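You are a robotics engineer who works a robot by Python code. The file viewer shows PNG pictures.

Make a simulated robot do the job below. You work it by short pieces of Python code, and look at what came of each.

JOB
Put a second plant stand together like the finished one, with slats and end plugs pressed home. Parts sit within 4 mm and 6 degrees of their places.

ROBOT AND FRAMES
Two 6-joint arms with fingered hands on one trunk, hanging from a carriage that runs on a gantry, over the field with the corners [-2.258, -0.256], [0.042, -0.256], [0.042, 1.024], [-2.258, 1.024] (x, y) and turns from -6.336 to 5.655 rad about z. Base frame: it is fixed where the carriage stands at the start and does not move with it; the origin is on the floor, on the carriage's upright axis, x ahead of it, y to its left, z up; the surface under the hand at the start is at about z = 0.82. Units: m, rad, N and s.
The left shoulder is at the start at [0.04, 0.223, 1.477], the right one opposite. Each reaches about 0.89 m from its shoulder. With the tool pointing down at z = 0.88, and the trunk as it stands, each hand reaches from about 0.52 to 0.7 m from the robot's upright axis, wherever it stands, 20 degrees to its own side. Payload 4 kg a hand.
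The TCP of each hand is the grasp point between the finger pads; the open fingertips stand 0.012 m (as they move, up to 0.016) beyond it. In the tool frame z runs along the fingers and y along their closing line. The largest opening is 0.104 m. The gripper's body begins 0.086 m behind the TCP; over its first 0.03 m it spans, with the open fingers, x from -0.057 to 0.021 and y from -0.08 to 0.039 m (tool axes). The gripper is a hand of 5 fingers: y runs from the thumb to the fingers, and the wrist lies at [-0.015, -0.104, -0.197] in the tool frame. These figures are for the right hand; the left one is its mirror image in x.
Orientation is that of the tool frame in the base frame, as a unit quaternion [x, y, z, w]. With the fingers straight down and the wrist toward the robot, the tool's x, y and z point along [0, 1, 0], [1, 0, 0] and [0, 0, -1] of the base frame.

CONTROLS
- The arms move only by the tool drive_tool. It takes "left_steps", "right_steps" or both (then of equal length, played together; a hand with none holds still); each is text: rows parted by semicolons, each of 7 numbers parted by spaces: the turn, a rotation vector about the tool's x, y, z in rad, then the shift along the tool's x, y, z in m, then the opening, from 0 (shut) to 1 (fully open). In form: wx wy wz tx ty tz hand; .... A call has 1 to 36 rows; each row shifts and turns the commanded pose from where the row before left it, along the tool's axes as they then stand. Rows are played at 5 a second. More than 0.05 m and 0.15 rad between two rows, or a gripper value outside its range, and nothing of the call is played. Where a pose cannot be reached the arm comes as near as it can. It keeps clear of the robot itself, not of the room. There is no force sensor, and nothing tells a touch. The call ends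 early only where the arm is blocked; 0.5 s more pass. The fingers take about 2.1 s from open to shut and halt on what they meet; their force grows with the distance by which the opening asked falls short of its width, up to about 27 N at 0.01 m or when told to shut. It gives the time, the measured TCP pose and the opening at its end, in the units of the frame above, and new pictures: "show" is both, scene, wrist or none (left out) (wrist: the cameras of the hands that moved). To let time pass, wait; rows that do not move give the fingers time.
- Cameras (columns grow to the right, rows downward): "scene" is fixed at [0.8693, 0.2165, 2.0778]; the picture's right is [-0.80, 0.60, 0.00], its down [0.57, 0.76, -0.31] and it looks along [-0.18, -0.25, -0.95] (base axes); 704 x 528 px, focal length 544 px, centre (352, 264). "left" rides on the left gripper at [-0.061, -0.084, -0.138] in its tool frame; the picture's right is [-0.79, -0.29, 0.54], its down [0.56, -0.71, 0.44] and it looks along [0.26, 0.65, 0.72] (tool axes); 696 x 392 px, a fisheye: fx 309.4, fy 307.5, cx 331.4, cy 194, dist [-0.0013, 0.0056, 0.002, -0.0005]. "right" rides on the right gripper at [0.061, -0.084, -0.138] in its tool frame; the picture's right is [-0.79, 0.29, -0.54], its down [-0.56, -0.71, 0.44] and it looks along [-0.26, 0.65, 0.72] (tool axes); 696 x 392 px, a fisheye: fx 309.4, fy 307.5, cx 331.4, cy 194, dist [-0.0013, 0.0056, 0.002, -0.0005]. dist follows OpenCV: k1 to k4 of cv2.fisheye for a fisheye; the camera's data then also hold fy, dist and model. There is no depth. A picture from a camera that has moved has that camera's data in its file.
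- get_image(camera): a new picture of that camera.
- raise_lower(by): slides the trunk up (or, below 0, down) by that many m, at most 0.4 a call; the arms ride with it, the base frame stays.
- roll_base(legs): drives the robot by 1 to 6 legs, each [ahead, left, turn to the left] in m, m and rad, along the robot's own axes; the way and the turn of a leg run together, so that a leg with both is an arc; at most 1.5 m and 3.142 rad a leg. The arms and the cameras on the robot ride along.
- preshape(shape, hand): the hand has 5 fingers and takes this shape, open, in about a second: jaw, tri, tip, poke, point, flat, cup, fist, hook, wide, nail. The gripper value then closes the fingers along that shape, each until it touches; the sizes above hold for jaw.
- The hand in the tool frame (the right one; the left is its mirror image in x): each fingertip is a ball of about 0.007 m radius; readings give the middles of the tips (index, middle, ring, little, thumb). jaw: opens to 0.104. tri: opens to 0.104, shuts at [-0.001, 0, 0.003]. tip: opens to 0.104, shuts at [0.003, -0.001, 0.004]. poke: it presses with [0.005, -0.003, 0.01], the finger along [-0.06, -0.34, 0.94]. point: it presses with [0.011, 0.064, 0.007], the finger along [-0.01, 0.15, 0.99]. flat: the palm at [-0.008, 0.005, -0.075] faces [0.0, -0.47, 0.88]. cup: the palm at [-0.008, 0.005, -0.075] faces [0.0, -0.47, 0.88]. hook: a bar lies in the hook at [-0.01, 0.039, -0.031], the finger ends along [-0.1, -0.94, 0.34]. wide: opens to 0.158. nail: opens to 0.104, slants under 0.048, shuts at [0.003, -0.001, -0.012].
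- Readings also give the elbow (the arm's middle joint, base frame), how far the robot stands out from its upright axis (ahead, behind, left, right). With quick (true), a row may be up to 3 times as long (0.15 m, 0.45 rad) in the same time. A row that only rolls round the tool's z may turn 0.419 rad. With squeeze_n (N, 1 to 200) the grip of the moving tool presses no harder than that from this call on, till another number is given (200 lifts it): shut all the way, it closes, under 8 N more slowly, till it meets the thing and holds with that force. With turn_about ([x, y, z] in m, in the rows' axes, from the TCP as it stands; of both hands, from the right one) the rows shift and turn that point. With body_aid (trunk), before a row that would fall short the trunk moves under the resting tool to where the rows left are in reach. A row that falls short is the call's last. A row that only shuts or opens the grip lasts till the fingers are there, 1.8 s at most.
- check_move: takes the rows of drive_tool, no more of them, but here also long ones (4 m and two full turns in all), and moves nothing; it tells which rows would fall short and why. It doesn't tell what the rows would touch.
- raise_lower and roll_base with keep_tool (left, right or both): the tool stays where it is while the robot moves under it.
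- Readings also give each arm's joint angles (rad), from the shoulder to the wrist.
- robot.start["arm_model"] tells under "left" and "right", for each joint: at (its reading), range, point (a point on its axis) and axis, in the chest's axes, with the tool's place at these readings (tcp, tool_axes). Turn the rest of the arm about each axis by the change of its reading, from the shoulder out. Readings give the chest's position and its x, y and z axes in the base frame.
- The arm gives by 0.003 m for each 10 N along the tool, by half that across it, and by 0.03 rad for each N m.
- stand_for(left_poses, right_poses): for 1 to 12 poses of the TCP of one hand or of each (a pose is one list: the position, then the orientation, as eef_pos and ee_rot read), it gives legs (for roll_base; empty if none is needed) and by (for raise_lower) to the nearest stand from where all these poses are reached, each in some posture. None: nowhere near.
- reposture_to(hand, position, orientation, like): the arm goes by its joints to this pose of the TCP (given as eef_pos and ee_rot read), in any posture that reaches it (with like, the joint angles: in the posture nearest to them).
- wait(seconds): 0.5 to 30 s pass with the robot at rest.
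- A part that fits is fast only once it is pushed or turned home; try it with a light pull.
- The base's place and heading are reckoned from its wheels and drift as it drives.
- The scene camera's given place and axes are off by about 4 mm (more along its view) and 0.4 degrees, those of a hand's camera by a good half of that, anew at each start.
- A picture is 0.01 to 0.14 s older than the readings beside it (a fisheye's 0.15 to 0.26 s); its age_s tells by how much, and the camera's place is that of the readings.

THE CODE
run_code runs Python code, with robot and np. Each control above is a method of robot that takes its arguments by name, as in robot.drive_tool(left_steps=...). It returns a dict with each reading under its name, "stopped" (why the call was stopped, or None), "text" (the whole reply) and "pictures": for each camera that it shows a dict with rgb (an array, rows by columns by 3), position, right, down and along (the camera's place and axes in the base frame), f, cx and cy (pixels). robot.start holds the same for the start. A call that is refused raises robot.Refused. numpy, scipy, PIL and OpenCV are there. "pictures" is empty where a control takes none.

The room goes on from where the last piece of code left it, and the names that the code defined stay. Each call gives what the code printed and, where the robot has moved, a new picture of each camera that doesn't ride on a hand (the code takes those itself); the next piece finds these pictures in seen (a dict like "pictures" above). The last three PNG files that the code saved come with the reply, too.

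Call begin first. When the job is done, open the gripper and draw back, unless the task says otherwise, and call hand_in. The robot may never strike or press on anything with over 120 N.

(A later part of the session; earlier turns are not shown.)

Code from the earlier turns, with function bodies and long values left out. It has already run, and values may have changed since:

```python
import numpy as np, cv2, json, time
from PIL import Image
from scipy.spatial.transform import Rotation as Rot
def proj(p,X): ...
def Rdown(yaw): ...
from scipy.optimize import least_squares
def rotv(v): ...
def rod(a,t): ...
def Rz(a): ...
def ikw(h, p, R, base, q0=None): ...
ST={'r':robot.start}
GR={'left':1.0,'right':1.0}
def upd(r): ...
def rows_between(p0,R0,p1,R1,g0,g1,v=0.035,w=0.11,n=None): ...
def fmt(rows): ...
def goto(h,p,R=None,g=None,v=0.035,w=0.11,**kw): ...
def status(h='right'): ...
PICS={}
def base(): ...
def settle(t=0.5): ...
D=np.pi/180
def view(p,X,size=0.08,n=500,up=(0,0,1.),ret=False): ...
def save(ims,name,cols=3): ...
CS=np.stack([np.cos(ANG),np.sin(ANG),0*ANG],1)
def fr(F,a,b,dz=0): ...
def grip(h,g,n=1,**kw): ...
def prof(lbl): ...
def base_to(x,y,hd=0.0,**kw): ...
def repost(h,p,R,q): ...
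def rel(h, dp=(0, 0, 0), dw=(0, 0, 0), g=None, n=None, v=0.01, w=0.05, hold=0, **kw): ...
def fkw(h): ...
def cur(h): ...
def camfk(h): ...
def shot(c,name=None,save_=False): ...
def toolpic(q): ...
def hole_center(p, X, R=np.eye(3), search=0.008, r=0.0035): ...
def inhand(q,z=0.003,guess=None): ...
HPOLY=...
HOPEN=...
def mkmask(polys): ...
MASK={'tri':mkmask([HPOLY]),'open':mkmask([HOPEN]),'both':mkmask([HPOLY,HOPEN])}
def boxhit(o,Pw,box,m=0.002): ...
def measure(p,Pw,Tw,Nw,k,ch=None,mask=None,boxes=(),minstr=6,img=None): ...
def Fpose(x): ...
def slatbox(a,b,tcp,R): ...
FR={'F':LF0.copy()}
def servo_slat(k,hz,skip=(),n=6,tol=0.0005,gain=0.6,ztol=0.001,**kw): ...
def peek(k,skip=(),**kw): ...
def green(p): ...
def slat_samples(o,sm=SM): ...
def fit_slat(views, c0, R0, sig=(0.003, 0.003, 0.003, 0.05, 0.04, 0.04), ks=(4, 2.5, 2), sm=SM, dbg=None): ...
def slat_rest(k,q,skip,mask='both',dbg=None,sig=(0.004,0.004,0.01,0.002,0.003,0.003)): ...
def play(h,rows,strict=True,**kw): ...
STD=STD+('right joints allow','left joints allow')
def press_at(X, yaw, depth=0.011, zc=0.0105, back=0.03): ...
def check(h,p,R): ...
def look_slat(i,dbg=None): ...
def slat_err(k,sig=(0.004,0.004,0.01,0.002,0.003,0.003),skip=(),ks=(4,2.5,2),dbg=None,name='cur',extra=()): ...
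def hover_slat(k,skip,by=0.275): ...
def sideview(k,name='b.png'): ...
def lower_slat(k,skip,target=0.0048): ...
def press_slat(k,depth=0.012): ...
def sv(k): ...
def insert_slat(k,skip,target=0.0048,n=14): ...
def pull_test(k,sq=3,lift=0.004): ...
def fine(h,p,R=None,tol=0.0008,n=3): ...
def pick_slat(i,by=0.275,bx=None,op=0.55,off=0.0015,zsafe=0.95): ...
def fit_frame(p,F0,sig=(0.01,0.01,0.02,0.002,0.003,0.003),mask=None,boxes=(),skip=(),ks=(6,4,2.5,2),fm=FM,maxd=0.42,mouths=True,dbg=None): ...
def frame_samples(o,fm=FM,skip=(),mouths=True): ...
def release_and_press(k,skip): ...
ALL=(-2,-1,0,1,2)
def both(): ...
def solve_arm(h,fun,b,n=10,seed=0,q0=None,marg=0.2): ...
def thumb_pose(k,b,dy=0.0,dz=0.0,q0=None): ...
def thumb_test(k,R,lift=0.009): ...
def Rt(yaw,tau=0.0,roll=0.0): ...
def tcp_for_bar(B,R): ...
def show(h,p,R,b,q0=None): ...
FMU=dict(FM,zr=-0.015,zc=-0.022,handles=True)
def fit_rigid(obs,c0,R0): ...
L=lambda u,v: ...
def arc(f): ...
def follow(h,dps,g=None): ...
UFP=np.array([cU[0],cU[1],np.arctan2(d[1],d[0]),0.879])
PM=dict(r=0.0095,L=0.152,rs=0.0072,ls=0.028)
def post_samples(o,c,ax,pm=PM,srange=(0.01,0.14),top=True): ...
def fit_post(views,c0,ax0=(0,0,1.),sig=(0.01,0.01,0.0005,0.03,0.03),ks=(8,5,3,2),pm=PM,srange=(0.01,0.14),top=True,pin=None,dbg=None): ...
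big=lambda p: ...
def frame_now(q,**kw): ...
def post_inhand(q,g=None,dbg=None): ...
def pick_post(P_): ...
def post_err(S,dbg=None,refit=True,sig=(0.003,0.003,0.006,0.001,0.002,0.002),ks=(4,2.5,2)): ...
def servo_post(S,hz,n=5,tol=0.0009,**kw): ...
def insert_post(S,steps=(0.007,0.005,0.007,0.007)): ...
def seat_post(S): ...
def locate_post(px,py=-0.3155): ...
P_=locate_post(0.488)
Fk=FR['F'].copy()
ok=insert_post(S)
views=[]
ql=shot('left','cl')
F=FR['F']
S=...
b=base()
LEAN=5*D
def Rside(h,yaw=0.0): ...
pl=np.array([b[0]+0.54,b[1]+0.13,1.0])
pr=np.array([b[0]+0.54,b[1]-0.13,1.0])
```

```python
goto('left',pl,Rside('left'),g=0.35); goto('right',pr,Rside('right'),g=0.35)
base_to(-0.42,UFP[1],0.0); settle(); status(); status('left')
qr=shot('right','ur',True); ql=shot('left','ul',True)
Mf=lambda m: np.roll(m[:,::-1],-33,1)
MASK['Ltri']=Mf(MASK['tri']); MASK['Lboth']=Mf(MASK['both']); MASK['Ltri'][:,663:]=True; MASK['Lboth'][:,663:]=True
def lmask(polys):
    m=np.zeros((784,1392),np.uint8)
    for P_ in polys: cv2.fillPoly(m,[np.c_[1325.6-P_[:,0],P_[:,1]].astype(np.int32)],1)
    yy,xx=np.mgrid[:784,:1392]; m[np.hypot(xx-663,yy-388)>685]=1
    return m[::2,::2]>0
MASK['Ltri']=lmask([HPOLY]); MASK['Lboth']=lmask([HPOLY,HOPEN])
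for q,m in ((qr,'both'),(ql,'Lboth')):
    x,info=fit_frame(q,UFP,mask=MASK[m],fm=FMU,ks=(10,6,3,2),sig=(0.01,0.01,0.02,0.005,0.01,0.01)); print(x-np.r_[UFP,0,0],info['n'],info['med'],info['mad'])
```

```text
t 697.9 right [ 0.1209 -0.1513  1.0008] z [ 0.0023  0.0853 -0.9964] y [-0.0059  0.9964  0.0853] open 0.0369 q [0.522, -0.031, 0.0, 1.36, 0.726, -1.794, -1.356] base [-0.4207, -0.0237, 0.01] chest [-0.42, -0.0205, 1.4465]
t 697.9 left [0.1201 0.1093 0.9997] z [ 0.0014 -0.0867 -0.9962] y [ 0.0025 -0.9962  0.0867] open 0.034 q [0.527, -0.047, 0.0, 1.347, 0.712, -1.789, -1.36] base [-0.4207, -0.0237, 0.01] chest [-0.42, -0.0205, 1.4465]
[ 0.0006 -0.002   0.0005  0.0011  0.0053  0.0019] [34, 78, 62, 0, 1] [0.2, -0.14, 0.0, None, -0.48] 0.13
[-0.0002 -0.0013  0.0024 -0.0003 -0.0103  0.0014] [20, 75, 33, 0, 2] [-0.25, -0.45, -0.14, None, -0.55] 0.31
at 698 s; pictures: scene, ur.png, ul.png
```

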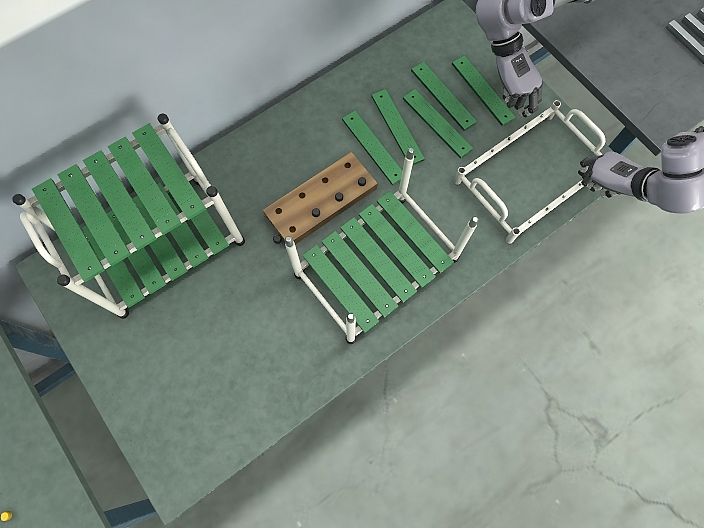

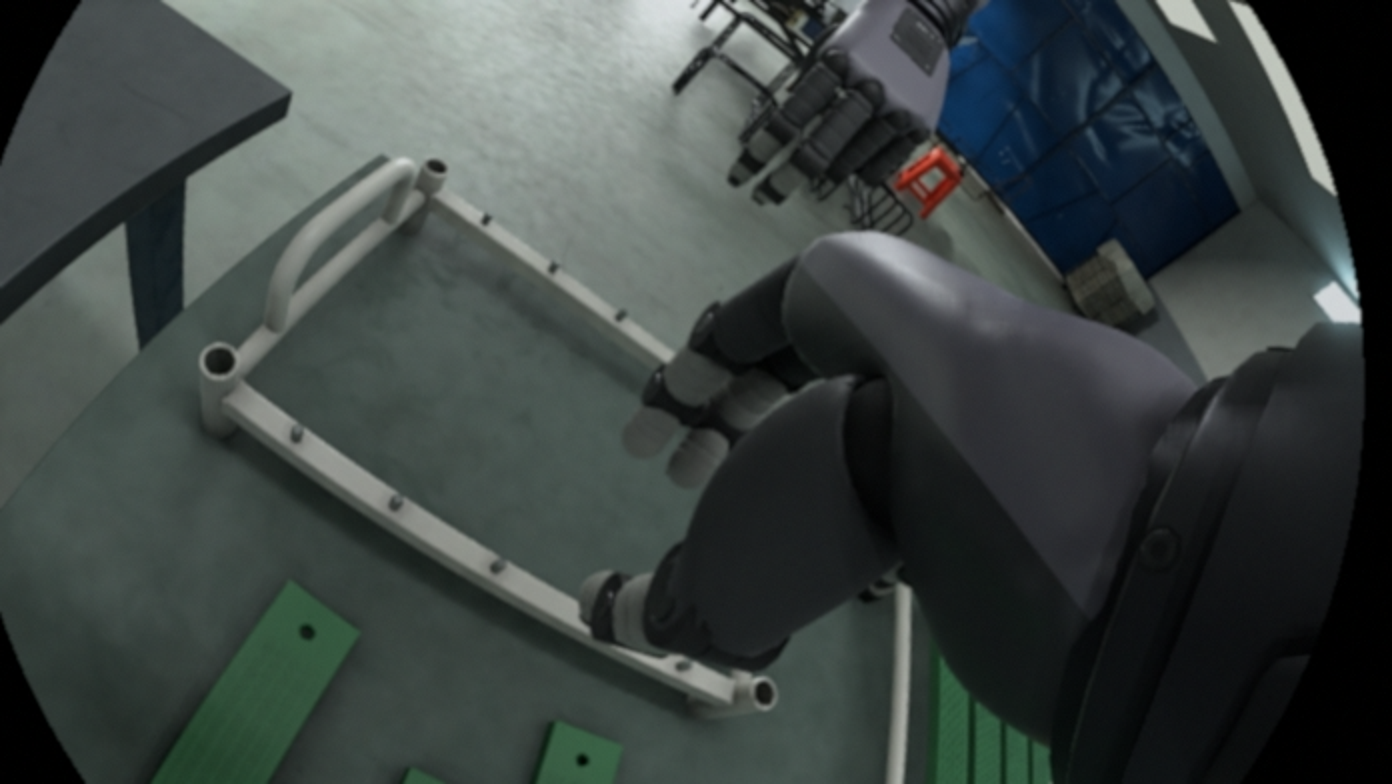

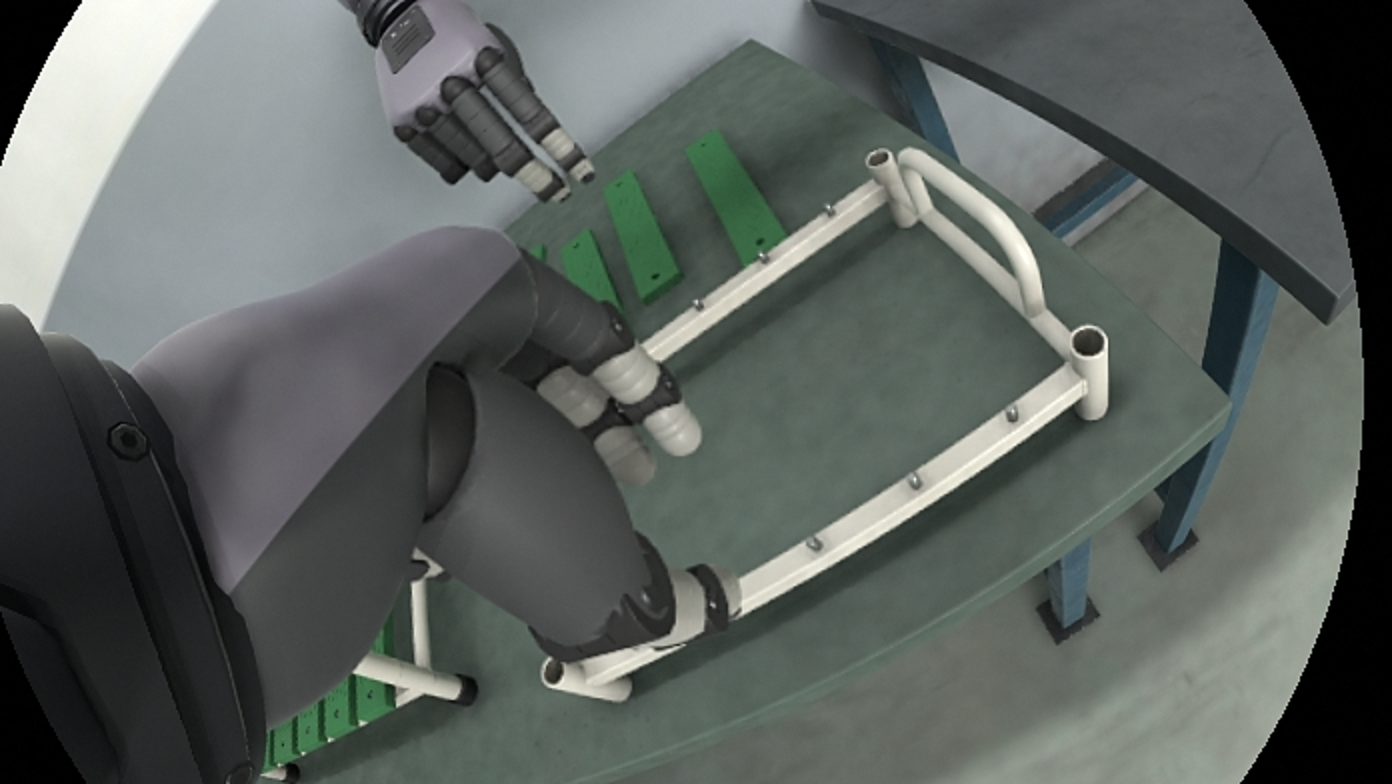

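```python
def play2(rl,rr,strict=True,**kw):
    assert len(rl)==len(rr)
    for i in range(0,len(rl),36):
        r=upd(robot.drive_tool(left_steps=fmt(rl[i:i+36]),right_steps=fmt(rr[i:i+36]),**kw))
        GR['left']=rl[min(i+35,len(rl)-1)][6]; GR['right']=rr[min(i+35,len(rr)-1)][6]
        ex=[l for l in r['text'].split('\n') if l and not l.startswith(STD)]
        if ex: print('NOTE:',ex)
        if r['stopped'] or any('short' in l or 'block' in l for l in ex):
            if strict: raise RuntimeError('move ended early')
            break
    return r
def goto2(T,v=0.02,w=0.05,hold=0,**kw):
    n=1
    for h in T:
        p,R=cur(h); n=max(n,int(np.ceil(max(np.linalg.norm(T[h][0]-p)/v,np.linalg.norm(Rot.from_matrix(R.T@T[h][1]).as_rotvec())/w))))
    rows={h:rows_between(*cur(h),T[h][0],T[h][1],GR[h],GR[h],n=n)+[[0,0,0,0,0,0,GR[h]]]*hold for h in T}
    return play2(rows['left'],rows['right'],**kw)
def rel2(d,w=(0,0,0),c=None,**kw):
    Rw=rotv(np.array(w,float)); c=(cur('left')[0]+cur('right')[0])/2 if c is None else np.array(c)
    return goto2({h:(c+Rw@(cur(h)[0]-c)+np.array(d),Rw@cur(h)[1]) for h in ('left','right')},**kw)
def grip2(g,**kw): return play2([[0,0,0,0,0,0,g]],[[0,0,0,0,0,0,g]],**kw)
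UF=UFP+[0.0003,-0.0017,0.0015,0]
G={}
for h,s in (('right',-1),('left',1)):
    R=Rside(h,UF[2]); G[h]=(fr(UF,0,s*0.1,-0.0235)-R@np.array([s*0.0015,-0.0015,0.0035]),R)
goto2({h:(G[h][0]+[0,0,0.05],G[h][1]) for h in G}); settle()
for h in G: fine(h,G[h][0]+[0,0,0.04],G[h][1])
goto2(G,v=0.008); settle()
for h in G: fine(h,*G[h]); print(h,cur(h)[0]-G[h][0])
grip2(0.0,squeeze_n=25); settle(1.0)
for h in G: print(h,ST['r'][h+'_opening'],np.array(ST['r'][h+'_fingertips'])[[0,1,4]].ravel())
qr=shot('right','ur',True); ql=shot('left','ul',True)
```

```text
right [-0.      0.0002  0.0005]
left [-0.0004 -0.0004 -0.0008]
right 0.0078 [ 0.0057  0.0094  0.0042 -0.01    0.0098  0.0044  0.     -0.0122  0.0029]
left 0.0051 [-0.0064  0.01    0.004   0.0101  0.0099  0.0037  0.0011 -0.0133  0.0039]
at 712 s; pictures: scene, ur.png, ul.png
```

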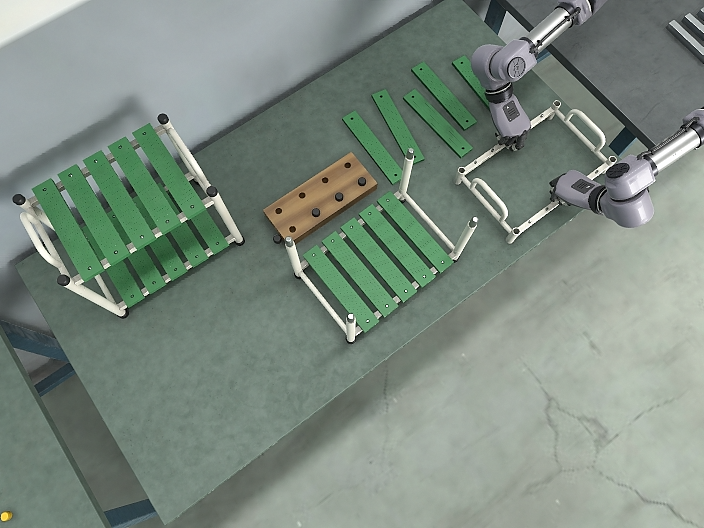

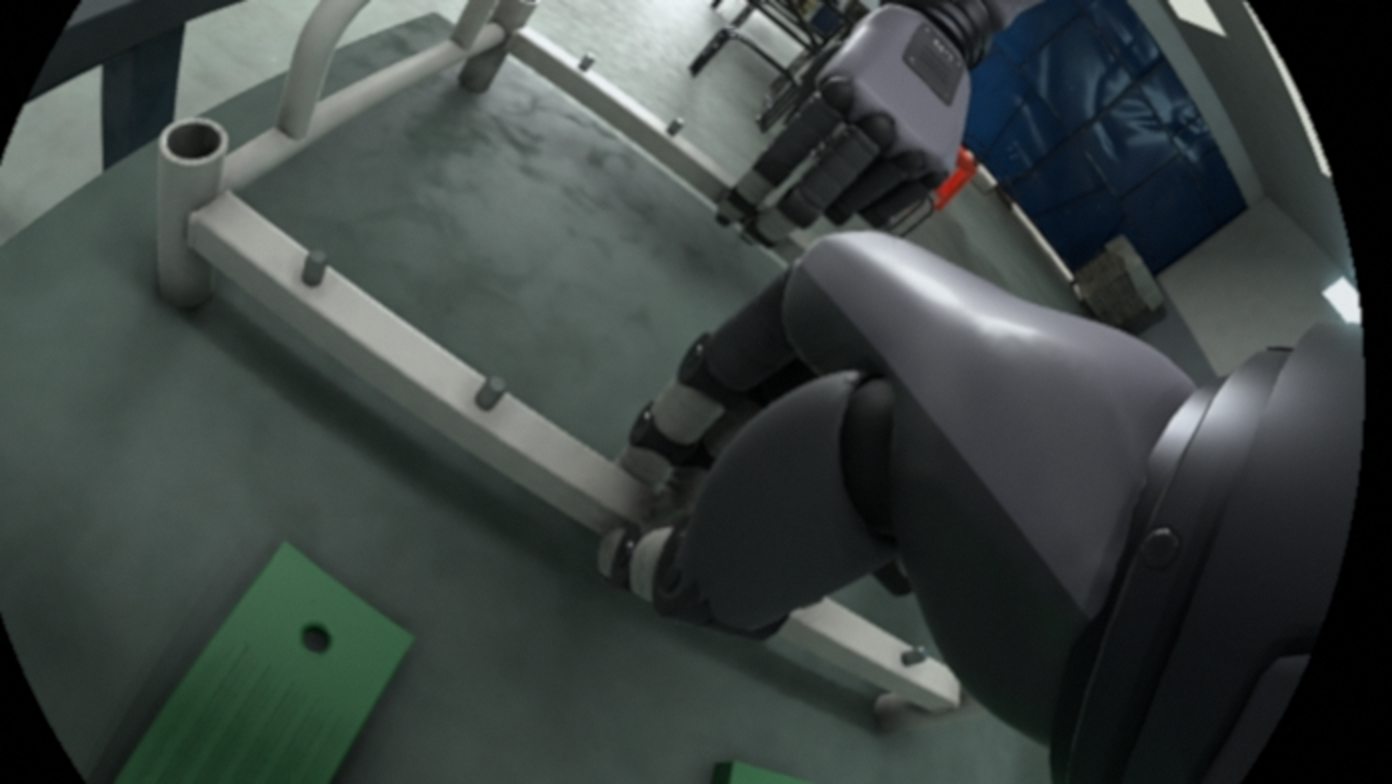

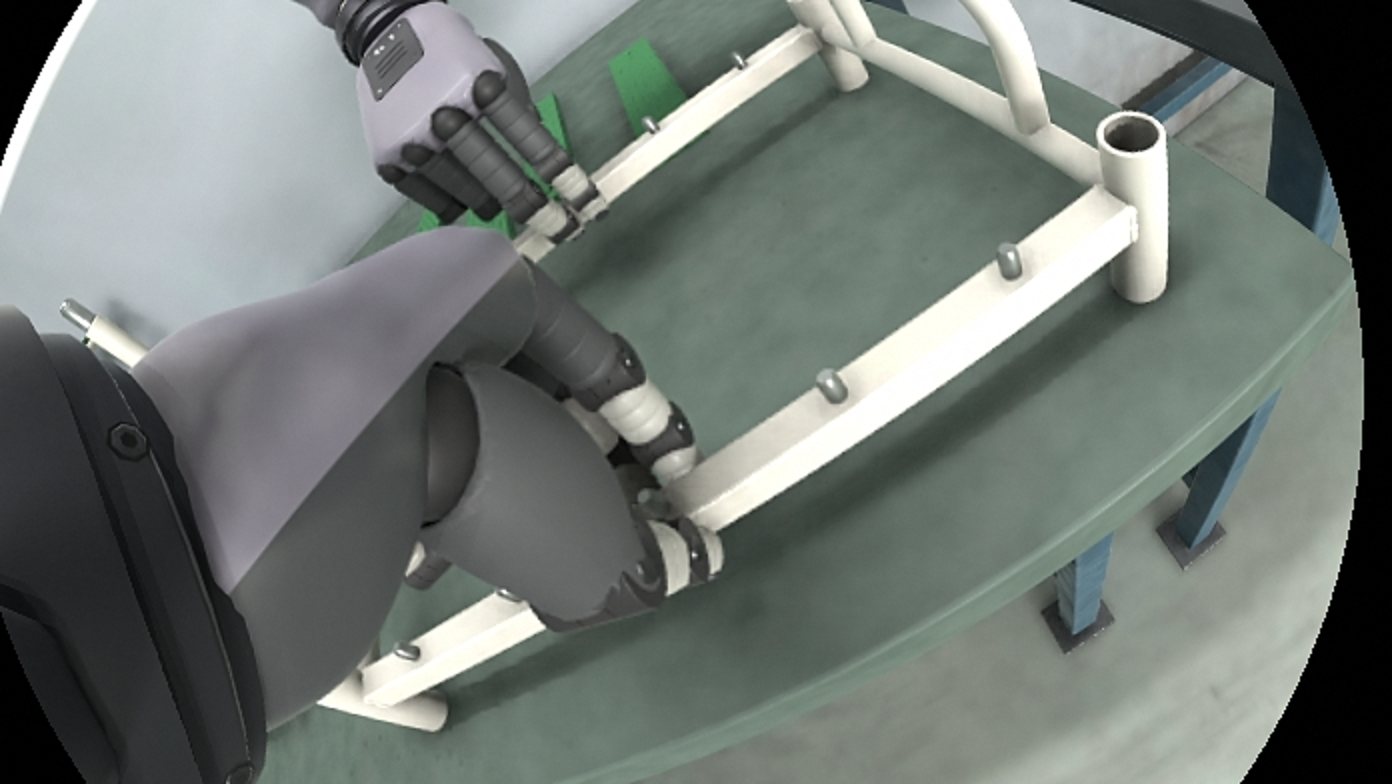

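```python
HG=np.array([(610,455),(625,430),(680,340),(795,242),(828,225),(892,225),(1022,290),(1112,318),(1200,370),(1300,315),(1392,315),(1392,784),(1035,784),(1040,748),(955,695),(900,610),(868,580),(798,615),(775,645),(738,645),(650,620),(592,580),(592,525),(640,505)])
HO=np.array([(705,200),(800,60),(880,-10),(1010,-10),(985,60),(970,190),(900,235),(760,260),(712,235)])
MASK['g']=mkmask([HG,HO]); MASK['Lg']=lmask([HG,HO])
def upper_pose(q,U0,dbg=None,ks=(6,3,2),sig=(0.01,0.01,0.02,0.01,0.03,0.03)):
    x,info=fit_frame(q,U0,mask=MASK['g' if q['cam']=='right' else 'Lg'],fm=FMU,ks=ks,sig=sig,dbg=dbg); return x,info
def both_upper(U0,**kw):
    out=[]
    for h in ('right','left'):
        q=shot(h,'u'+h); x,info=upper_pose(q,U0,**kw); out.append(x); print(' ',h,x,info['n'],info['mad'],ST['r'][h+'_opening'])
    return out
U=both_upper(UF)
rel2((0,0,0.02),v=0.004); settle(); U=both_upper(UF+[0,0,0,0.02])
if max(abs(U[0][5]),abs(U[1][5]))<0.04:
    rel2((0,0,0.14),v=0.012); settle(); U=both_upper(UF+[0,0,0,0.16])
save([PICS['uright']['rgb'],PICS['uleft']['rgb']],'a.png')
```

```text
right [ 0.1175 -0.0284  0.0005  0.8785 -0.0056  0.0029] [16, 95, 55, 0, 2] 0.43 0.0078
  left [ 0.1168 -0.0284  0.0035  0.8772  0.0044  0.0015] [16, 121, 53, 0, 3] 0.57 0.0051
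  right [ 0.1175 -0.0272  0.0154  0.8982  0.0003 -0.0018] [16, 64, 55, 0, 2] 0.3 0.0076
  left [ 0.1165 -0.0292  0.0196  0.8962  0.0047 -0.0017] [16, 120, 54, 0, 3] 0.6 0.0047
  right [ 0.1183 -0.0271  0.0006  1.0402 -0.0071 -0.0066] [16, 61, 55, 0, 2] 0.3 0.0066
  left [ 0.1171 -0.0275  0.003   1.0376  0.001  -0.0063] [16, 119, 55, 0, 3] 0.68 0.004
at 718 s; pictures: scene, a.png
```

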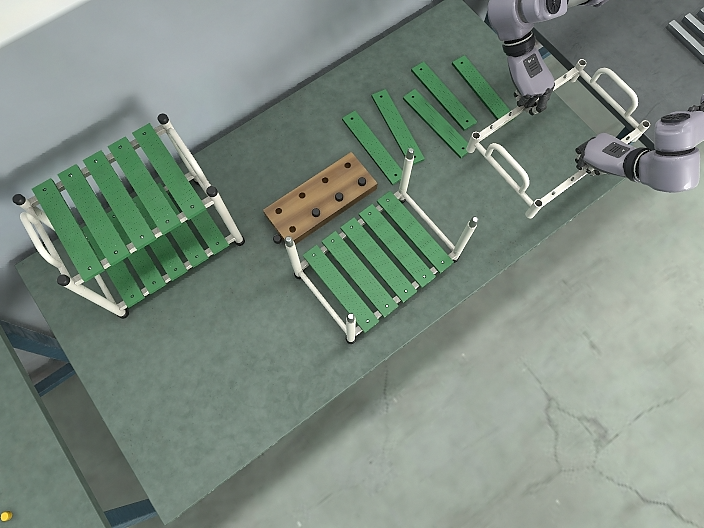

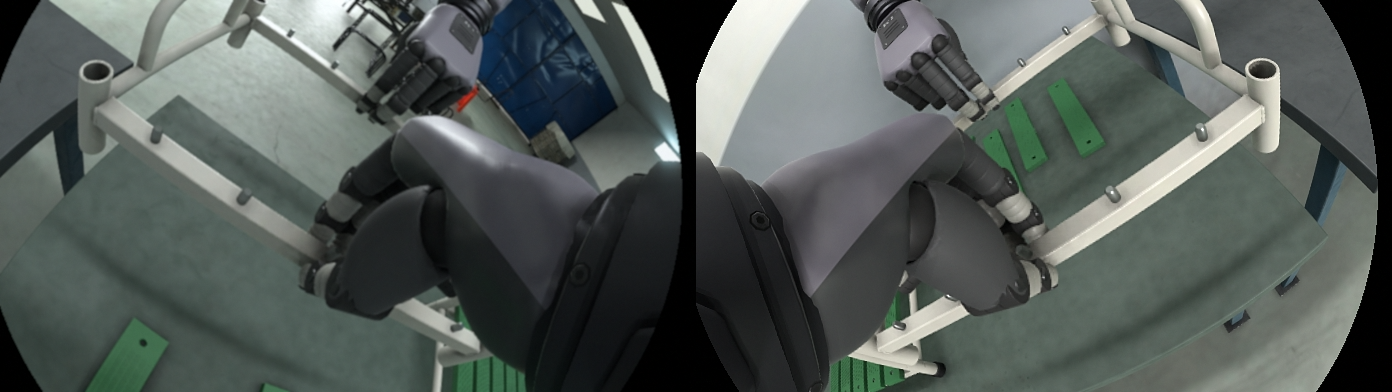

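```python
upd(robot.raise_lower(by=0.12)); settle()
U=both_upper(UF+[0,0,0,0.28]); Um=(U[0]+U[1])/2
print('leg bottoms',Um[3]-0.058-0.16*abs(Um[5]),'post tops',FR['F'][3]+0.18)
assert Um[3]-0.058-0.16*abs(Um[5])>FR['F'][3]+0.2
b0=base(); F=FR['F']
base_to(0.04,b0[1]+(F[1]-Um[1])-0.012,b0[2]+0.022); settle(1.0); b1=base(); print(b0,b1)
c=Rz(b1[2]-b0[2])@(np.r_[Um[:2],0]-[b0[0],b0[1],0])+[b1[0],b1[1],0]
U0=np.array([c[0],c[1],Um[2]+b1[2]-b0[2],Um[3]])
U=both_upper(U0); print(F)
save([big(PICS['uright'])],'a.png'); save([big(PICS['uleft'])],'b.png')
```

```text
right [ 0.1182 -0.0276  0.0061  1.1597 -0.0061  0.0053] [16, 78, 55, 0, 1] 0.36 0.0062
  left [ 0.1177 -0.0284  0.0095  1.1577  0.0017  0.0039] [16, 117, 55, 0, 3] 0.55 0.0038
leg bottoms 1.099972268970869 post tops 1.0705137756954473
(-0.4201, -0.0213, np.float64(0.006099924341355815), 1.567) (0.0304, -0.0733, np.float64(0.02250295288598338), 1.5659)
  right [ 0.5688 -0.0709  0.0206  1.1592 -0.0053  0.0026] [16, 92, 55, 0, 1] 0.48 0.0063
  left [ 0.5681 -0.0715  0.0241  1.1564  0.0031  0.005 ] [16, 117, 55, 0, 3] 0.5 0.0039
[ 0.5827 -0.0672  0.0331  0.8905]
at 725 s; pictures: scene, a.png, b.png
```

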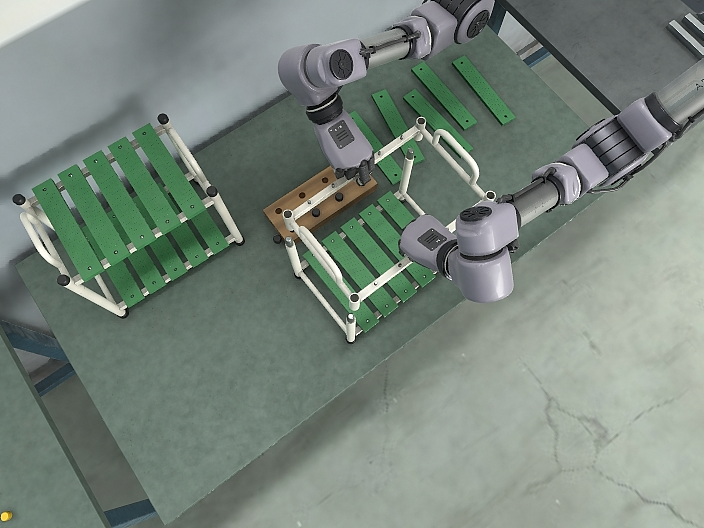

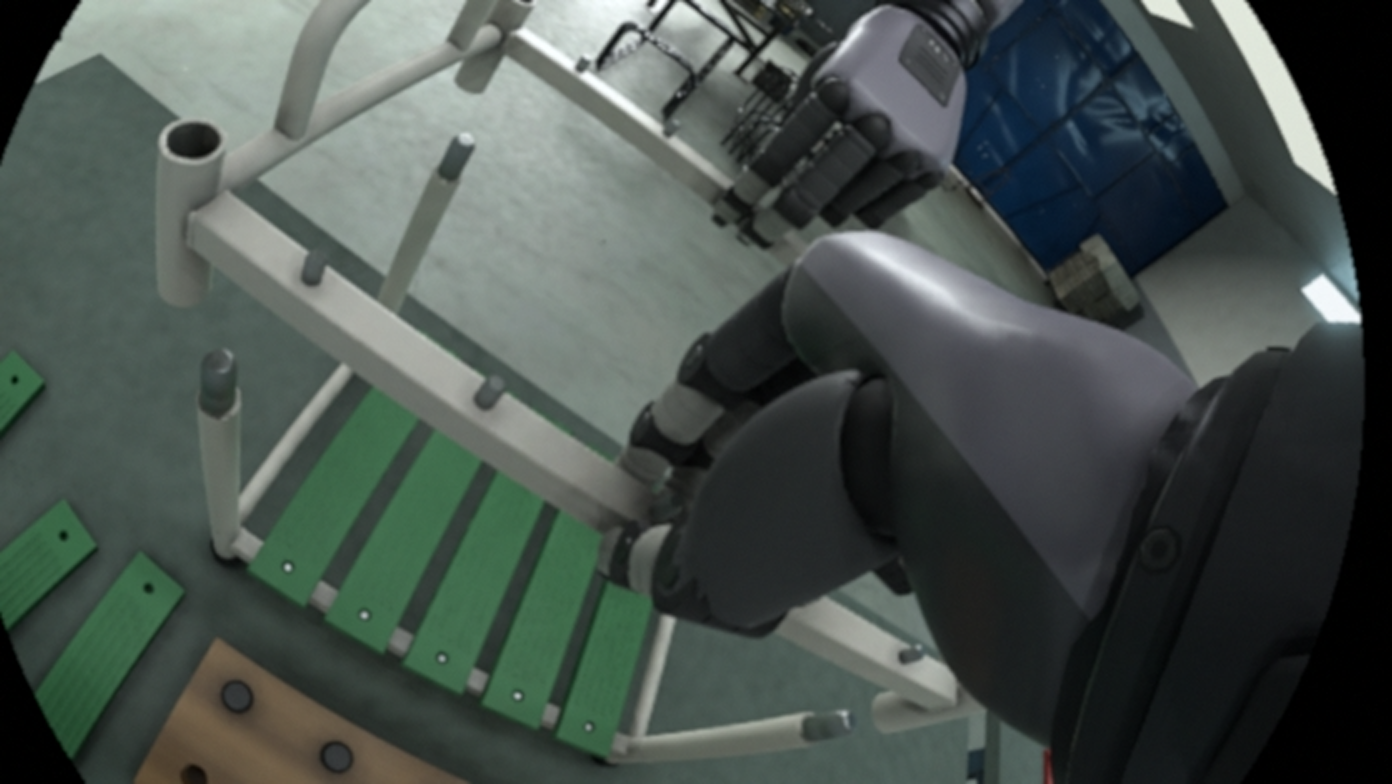

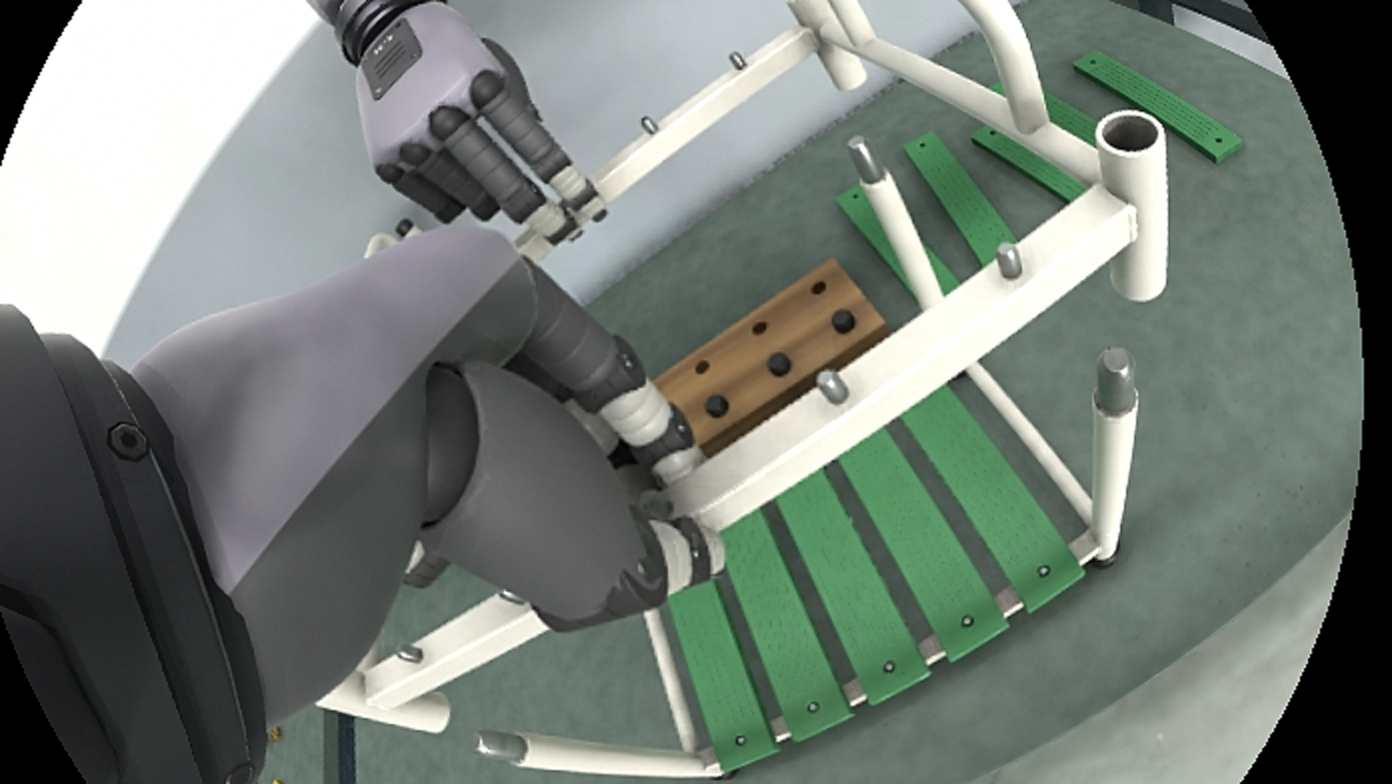

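```python
CORN=[(-.16,-.1),(-.16,.1),(.16,.1),(.16,-.1)]; ZU=np.array([0,0,1.])
def cyl(add,o,c,r,zs,kind):
    d=o-c; d[2]=0; Ld=np.linalg.norm(d); d/=Ld; e=np.cross(ZU,d)
    for z in zs:
        for sg in (-1,1):
            n=sg*e*np.sqrt(1-(r/Ld)**2)+d*r/Ld; add(c+ZU*z+r*n,ZU,-n,kind)
    return d,e
PL=dict(L=0.151,rc=0.0012)
def samples_lower(o):
    A=[]; add=lambda *a:A.append(a)
    for a,b in CORN:
        c=np.array([a,b,0.]); d,e=cyl(add,o,c,0.0095,np.linspace(0.02,0.143,20),0)
        for th in np.linspace(-1.2,1.2,13):
            n=np.cos(th)*d+np.sin(th)*e; add(c+ZU*PL['L']+0.0072*n,np.cross(ZU,n),n,1)
    for j in ALL:
        for b in (-.1,.1):
            c=np.array([j*0.056,b,-0.0087]); d=o-c
            if d[2]/np.linalg.norm(d)>0.9:
                for e in CS[::4]: add(c+0.0019*e,np.array([-e[1],e[0],0]),-e,2)
    return [np.array(v) for v in zip(*A)]
def samples_upper(o):
    A=[]; add=lambda *a:A.append(a); zr=FMU['zr']; rc=PL['rc']
    for a,b in CORN:
        c=np.array([a,b,0.]); d,e=cyl(add,o,c,0.0095,np.linspace(-0.055,-0.036,7),0)
        for th in np.linspace(-1.2,1.2,13):
            n=np.cos(th)*d+np.sin(th)*e; add(c-ZU*0.058+0.0095*n,np.cross(ZU,n),ZU,1)
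        for n in CS[::2]: add(c+0.0074*n,np.cross(ZU,n),n,2)
    for b in (-.1,.1):
        if abs(o[1]-b)>0.15: continue
        d=o-np.array([0,b,zr-0.007]); d[0]=0; d/=np.linalg.norm(d); e=np.array([0,-d[2],d[1]])
        for s in (-1,1):
            n=s*e; cc=np.array([0,b,zr-0.007])+np.sign(n)*[0,0.007-rc,0.007-rc]+rc*n
            for a in np.arange(-0.14,0.141,0.007): add(cc+[a,0,0],np.array([1.,0,0]),-n,3)
        for k in ALL:
            c=np.array([k*0.056,b,zr]); d=o-c; d[2]=0; d/=np.linalg.norm(d); e=np.cross(ZU,d)
            for th in np.linspace(-1.4,1.4,7):
                n=np.cos(th)*d+np.sin(th)*e; add(c+0.00275*n,np.cross(ZU,n),n,4)
    return [np.array(v) for v in zip(*A)]
def fit_rigid_edges(p,X0,sampler,sig,mask,boxes=(),ks=(6,3,2),sk=(0.5,0.4,0.5,0.6,0.6),im=None,minstr=5):
    X0=np.r_[X0,0,0][:6]; x=X0.copy()
    for k in ks:
        c,R=Fpose(x); Pp,Tt,Nn,Kk=sampler((p['position']-c)@R); m,n,ok,st=measure(p,Pp@R.T+c,Tt@R.T,Nn@R.T,k,mask=mask,boxes=boxes,minstr=minstr); w=1/np.array(sk)[Kk][ok]
        def f(x):
            c,R=Fpose(x); r=((proj(p,Pp[ok]@R.T+c)-m[ok])*n[ok]).sum(1)*w; sc=max(1.0,k/2)
            return np.r_[np.sign(r)*sc*np.sqrt(np.log1p((r/sc)**2)),(x-X0)/np.array(sig)]
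        x=least_squares(f,x,x_scale=0.001).x
    c,R=Fpose(x); uv=proj(p,Pp@R.T+c); r=((uv-m)*n).sum(1)
    if im is not None:
        for u,o_,rr in zip(uv,ok,r):
            if o_: cv2.circle(im,(int(u[0]*2),int(u[1]*2)),1,(255,0,0) if abs(rr)<0.6 else (0,0,255),-1)
    return x,[(int((ok&(Kk==j)).sum()),round(float(np.median(r[ok&(Kk==j)])),2)) for j in range(5) if (ok&(Kk==j)).any()]
EST={'right':[U[0],np.r_[FR['F'],0,0]],'left':[U[1],np.r_[FR['F'],0,0]]}; TREF={h:cur(h) for h in EST}
def legs_err(dbg=False,new=True,ks=(6,3,2),verbose=True):
    out={}
    for h in ('right','left'):
        q=shot(h,'u'+h) if new else PICS['u'+h]; m=MASK['g' if h=='right' else 'Lg']; im=big(q) if dbg else None
        u0=EST[h][0].copy(); u0[[0,1,3]]+=q['tcp']-TREF[h][0]; w=Rot.from_matrix(q['R']@TREF[h][1].T).as_rotvec(); u0[2]+=w[2]; u0[5]+=w[1]; TREF[h]=(q['tcp'],q['R'])
        xu,iu=fit_rigid_edges(q,u0,samples_upper,(0.005,0.005,0.02,0.005,0.02,0.02),m,ks=ks,im=im); cu,Ru=Fpose(xu)
        boxes=[(cu+Ru@[0,b,-0.022],Ru,(0.16,0.007,0.007)) for b in (-.1,.1)]+[(cu+Ru@[a,b,-0.029],Ru,(0.008,0.008,0.028)) for a,b in CORN]
        l0=EST[h][1].copy(); l0[4:]=0
        xl,il=fit_rigid_edges(q,l0,samples_lower,(0.01,0.01,0.02,0.004,0.006,0.006),m,boxes=boxes,ks=ks,im=im); cl,Rl=Fpose(xl)
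        EST[h]=[xu,xl]
        E=np.array([(cu+Ru@[a,b,-0.058]-cl)@Rl-[a,b,PL['L']+0.028] for a,b in CORN]); out[h]=E
        if verbose: print(' ',h,np.round(E*1000,1).tolist(), (iu,il) if dbg else '')
        if dbg: Image.fromarray(im).save('a.png' if h=='right' else 'b.png')
    return out
E=legs_err(dbg=True,new=False,ks=(10,6,3,2)); print(EST)
```

```text
right [[-15.9, -1.4, 34.6], [-13.3, -1.4, 30.7], [-13.3, -5.7, 29.5], [-15.9, -5.6, 33.5]] ([(19, 0.23), (17, 0.22), (16, -0.07), (51, 0.06), (21, -0.22)], [(78, 0.31), (39, 0.01), (32, 0.04)])
  left [[-16.0, -2.9, 33.2], [-14.0, -3.0, 34.3], [-14.0, -6.1, 33.5], [-16.0, -6.1, 32.4]] ([(24, 0.03), (37, 0.2), (16, -0.35), (54, -0.16), (21, -0.06)], [(111, -0.0), (39, -0.03), (32, -0.29)])
{'right': [array([ 0.5688, -0.0706,  0.0213,  1.158 , -0.0148,  0.0038]), array([ 0.5829, -0.0665,  0.0344,  0.8889,  0.0049,  0.0007])], 'left': [array([ 0.5681, -0.0713,  0.0229,  1.1561,  0.0048,  0.0072]), array([ 0.5816, -0.0662,  0.0327,  0.8857, -0.0007,  0.0045])]}
at 725 s; pictures: a.png, b.png
```

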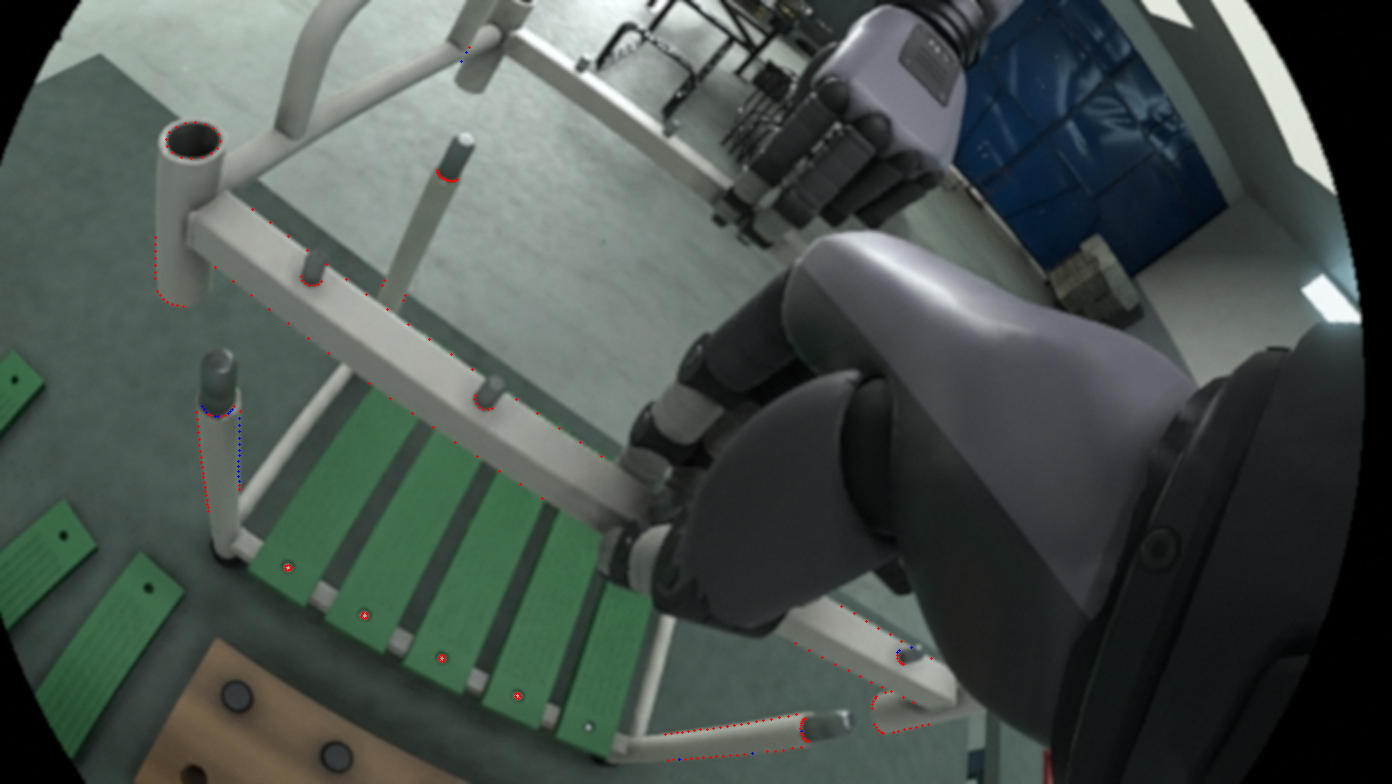

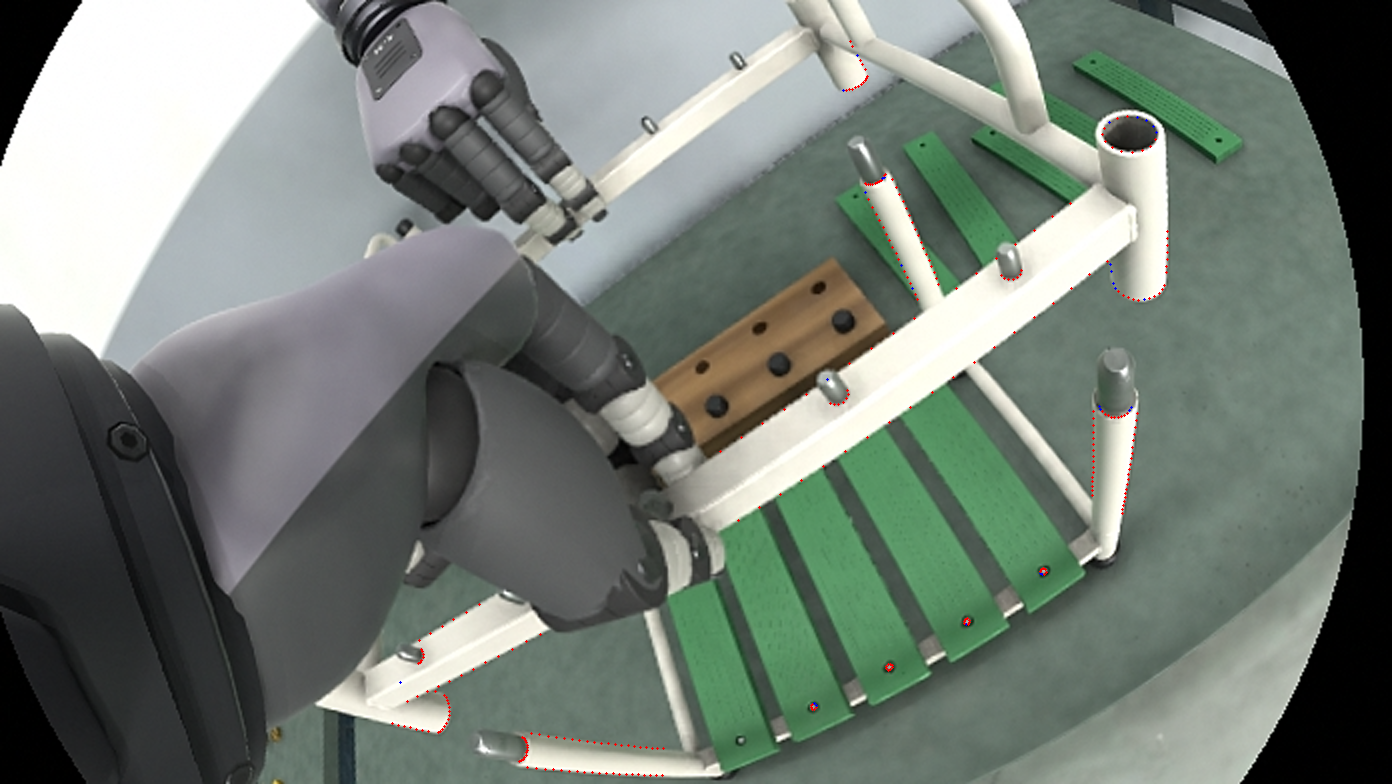

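```python
WC=np.array([[0.5,0.5],[0.15,0.85],[0.15,0.85],[0.6,0.4]])
def fuse(E): return E['right']*WC[:,:1]+E['left']*WC[:,1:]
def rigid_from(E,hz):
    Pc=np.array([[a,b,0] for a,b in CORN]); e=E-[0,0,hz]; t=e.mean(0); A=[];B=[]
    for p,v in zip(Pc,e-t):
        A.append(np.array([[0,p[2],-p[1]],[-p[2],0,p[0]],[p[1],-p[0],0]])); B.append(v)
    w=np.linalg.lstsq(np.vstack(A),np.concatenate(B),rcond=None)[0]; return t,w
def servo_upper(hz,n=5,tol=0.0008):
    for i in range(n):
        E=fuse(legs_err()); t,w=rigid_from(E,hz); print('   t',np.round(t*1000,1),'w',np.round(w,4),'max',round(np.linalg.norm(E[:,:2],axis=1).max()*1000,1))
        if np.linalg.norm(E[:,:2],axis=1).max()<tol+0.0003 and np.abs(E[:,2]-hz).max()<0.002: return True
        if i==n-1: return False
        Rf=Rz(FR['F'][2]); g=np.where(np.abs(t)>0.002,0.95,0.6); c=(cur('left')[0]+cur('right')[0])/2-[0,0,0.038]
        rel2(-Rf@(t*g),-Rf@(w*0.7),c=c,v=0.008); settle()
servo_upper(0.012,n=2)
print(servo_upper(0.004,n=6))
def corner_views(name='b.png'):
    T=[]
    for h,idx in (('right',(0,3,1)),('left',(1,2,0))):
        cl,Rl=Fpose(EST[h][1])
        for i in idx: T.append(view(PICS['u'+h],cl+Rl@[*CORN[i],0.172],0.07,400))
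    save(T,name)
corner_views()
```

```text
right [[-15.9, -1.4, 34.6], [-13.3, -1.4, 30.5], [-13.3, -5.7, 29.4], [-16.0, -5.6, 33.4]] 
  left [[-16.0, -2.9, 33.1], [-14.1, -2.9, 34.3], [-14.1, -6.0, 33.5], [-16.1, -6.0, 32.3]] 
   t [-15.   -4.1  21.3] w [-0.0006  0.0027 -0.0107] max 17.0
  right [[-1.2, 0.7, 11.2], [0.2, 0.6, 5.2], [0.2, -1.5, 8.9], [-1.2, -1.4, 14.9]] 
  left [[-0.5, -0.2, 10.7], [-0.1, -0.3, 12.6], [-0.1, -0.9, 15.6], [-0.5, -0.9, 13.7]] 
   t [-0.5 -0.5  0.9] w [ 0.0018 -0.0102 -0.0037] max 1.5
  right [[-1.2, 0.7, 11.2], [0.2, 0.6, 5.3], [0.2, -1.5, 8.9], [-1.2, -1.4, 14.9]] 
  left [[-0.5, -0.2, 10.5], [-0.2, -0.2, 12.6], [-0.2, -0.8, 15.6], [-0.5, -0.8, 13.5]] 
   t [-0.5 -0.5  8.8] w [ 0.0022 -0.0102 -0.0036] max 1.5
  right [[0.8, -1.2, 5.0], [-0.3, -1.3, 2.4], [-0.4, 0.6, 5.4], [0.8, 0.6, 8.1]] 
  left [[1.2, -2.1, 4.3], [-0.6, -2.1, 5.1], [-0.6, 0.8, 8.0], [1.2, 0.8, 7.2]] 
   t [ 0.2 -0.6  2.2] w [-0.0002 -0.0093  0.0079] max 2.1
  right [[0.2, 1.2, 3.1], [0.8, 1.2, 0.8], [0.8, 0.2, 3.2], [0.2, 0.2, 5.5]] 
  left [[0.9, 0.1, 2.3], [0.8, 0.1, 3.4], [0.8, 0.2, 4.7], [0.9, 0.2, 3.6]] 
   t [ 0.6  0.3 -0.3] w [ 0.0001 -0.0054 -0.001 ] max 0.9
True
at 730 s; pictures: scene, b.png
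```

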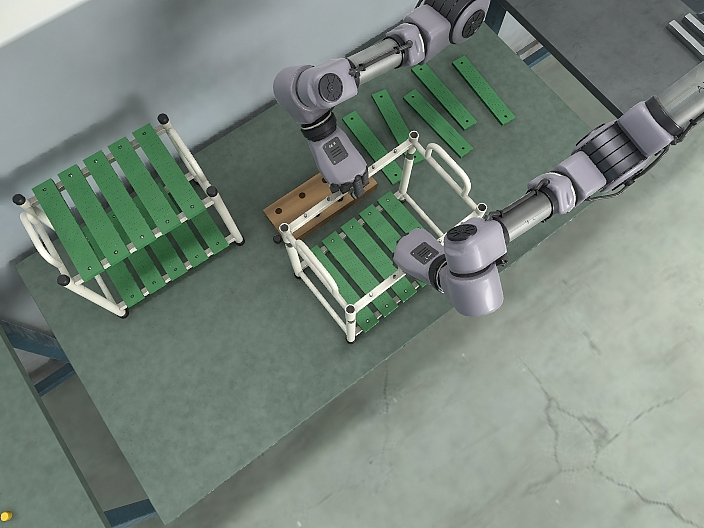

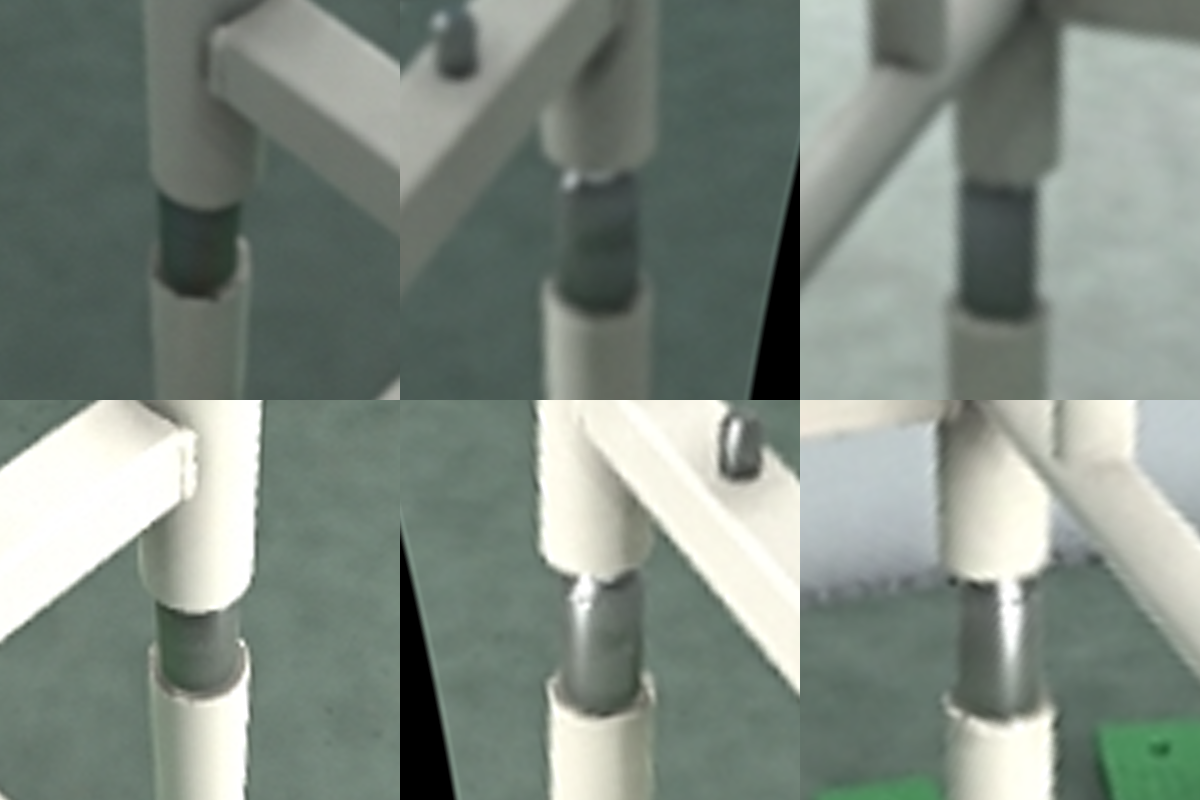

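```python
zt=fuse(legs_err(verbose=False))[:,2].mean()
for d in (0.004,0.004,0.004,0.005,0.005,0.005):
    z0=[cur(h)[0][2] for h in ('right','left')]
    rel2((0,0,-d),v=0.0015); settle(); zt-=d
    E=fuse(legs_err(verbose=False)); print(np.round(E*1000,1).tolist(),'want',round(zt*1000,1),'hands',[round((a-cur(h)[0][2])*1000,1) for a,h in zip(z0,('right','left'))])
    if E[:,2].max()-zt>0.0055: print('held up'); break
corner_views()
```

```text
[[-0.4, 1.1, -0.8], [0.2, 0.7, -0.0], [0.2, 0.3, -0.1], [-0.5, 0.3, -0.5]] want -0.3 hands [np.float64(3.7), np.float64(2.8)]
[[-1.2, 0.6, -4.7], [-0.3, 0.1, -3.6], [-0.3, -0.5, -3.6], [-1.3, -0.4, -3.7]] want -4.3 hands [np.float64(4.3), np.float64(4.8)]
[[-1.0, 0.7, -6.8], [-0.1, 0.1, -5.9], [-0.1, -0.6, -8.9], [-1.2, -0.5, -8.6]] want -8.3 hands [np.float64(2.4), np.float64(3.5)]
[[-1.4, 0.6, -11.2], [-0.5, 0.1, -11.5], [-0.5, -0.8, -14.2], [-1.4, -0.8, -13.3]] want -13.3 hands [np.float64(5.4), np.float64(4.9)]
[[-1.8, 1.1, -17.4], [-0.2, 0.4, -15.9], [-0.2, -1.1, -19.6], [-2.0, -1.1, -19.7]] want -18.3 hands [np.float64(6.0), np.float64(5.4)]
[[-1.0, 0.4, -21.2], [-0.2, 0.2, -20.7], [-0.3, -0.8, -24.6], [-1.1, -1.0, -25.2]] want -23.3 hands [np.float64(5.3), np.float64(4.8)]
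at 740 s; pictures: scene, b.png
```

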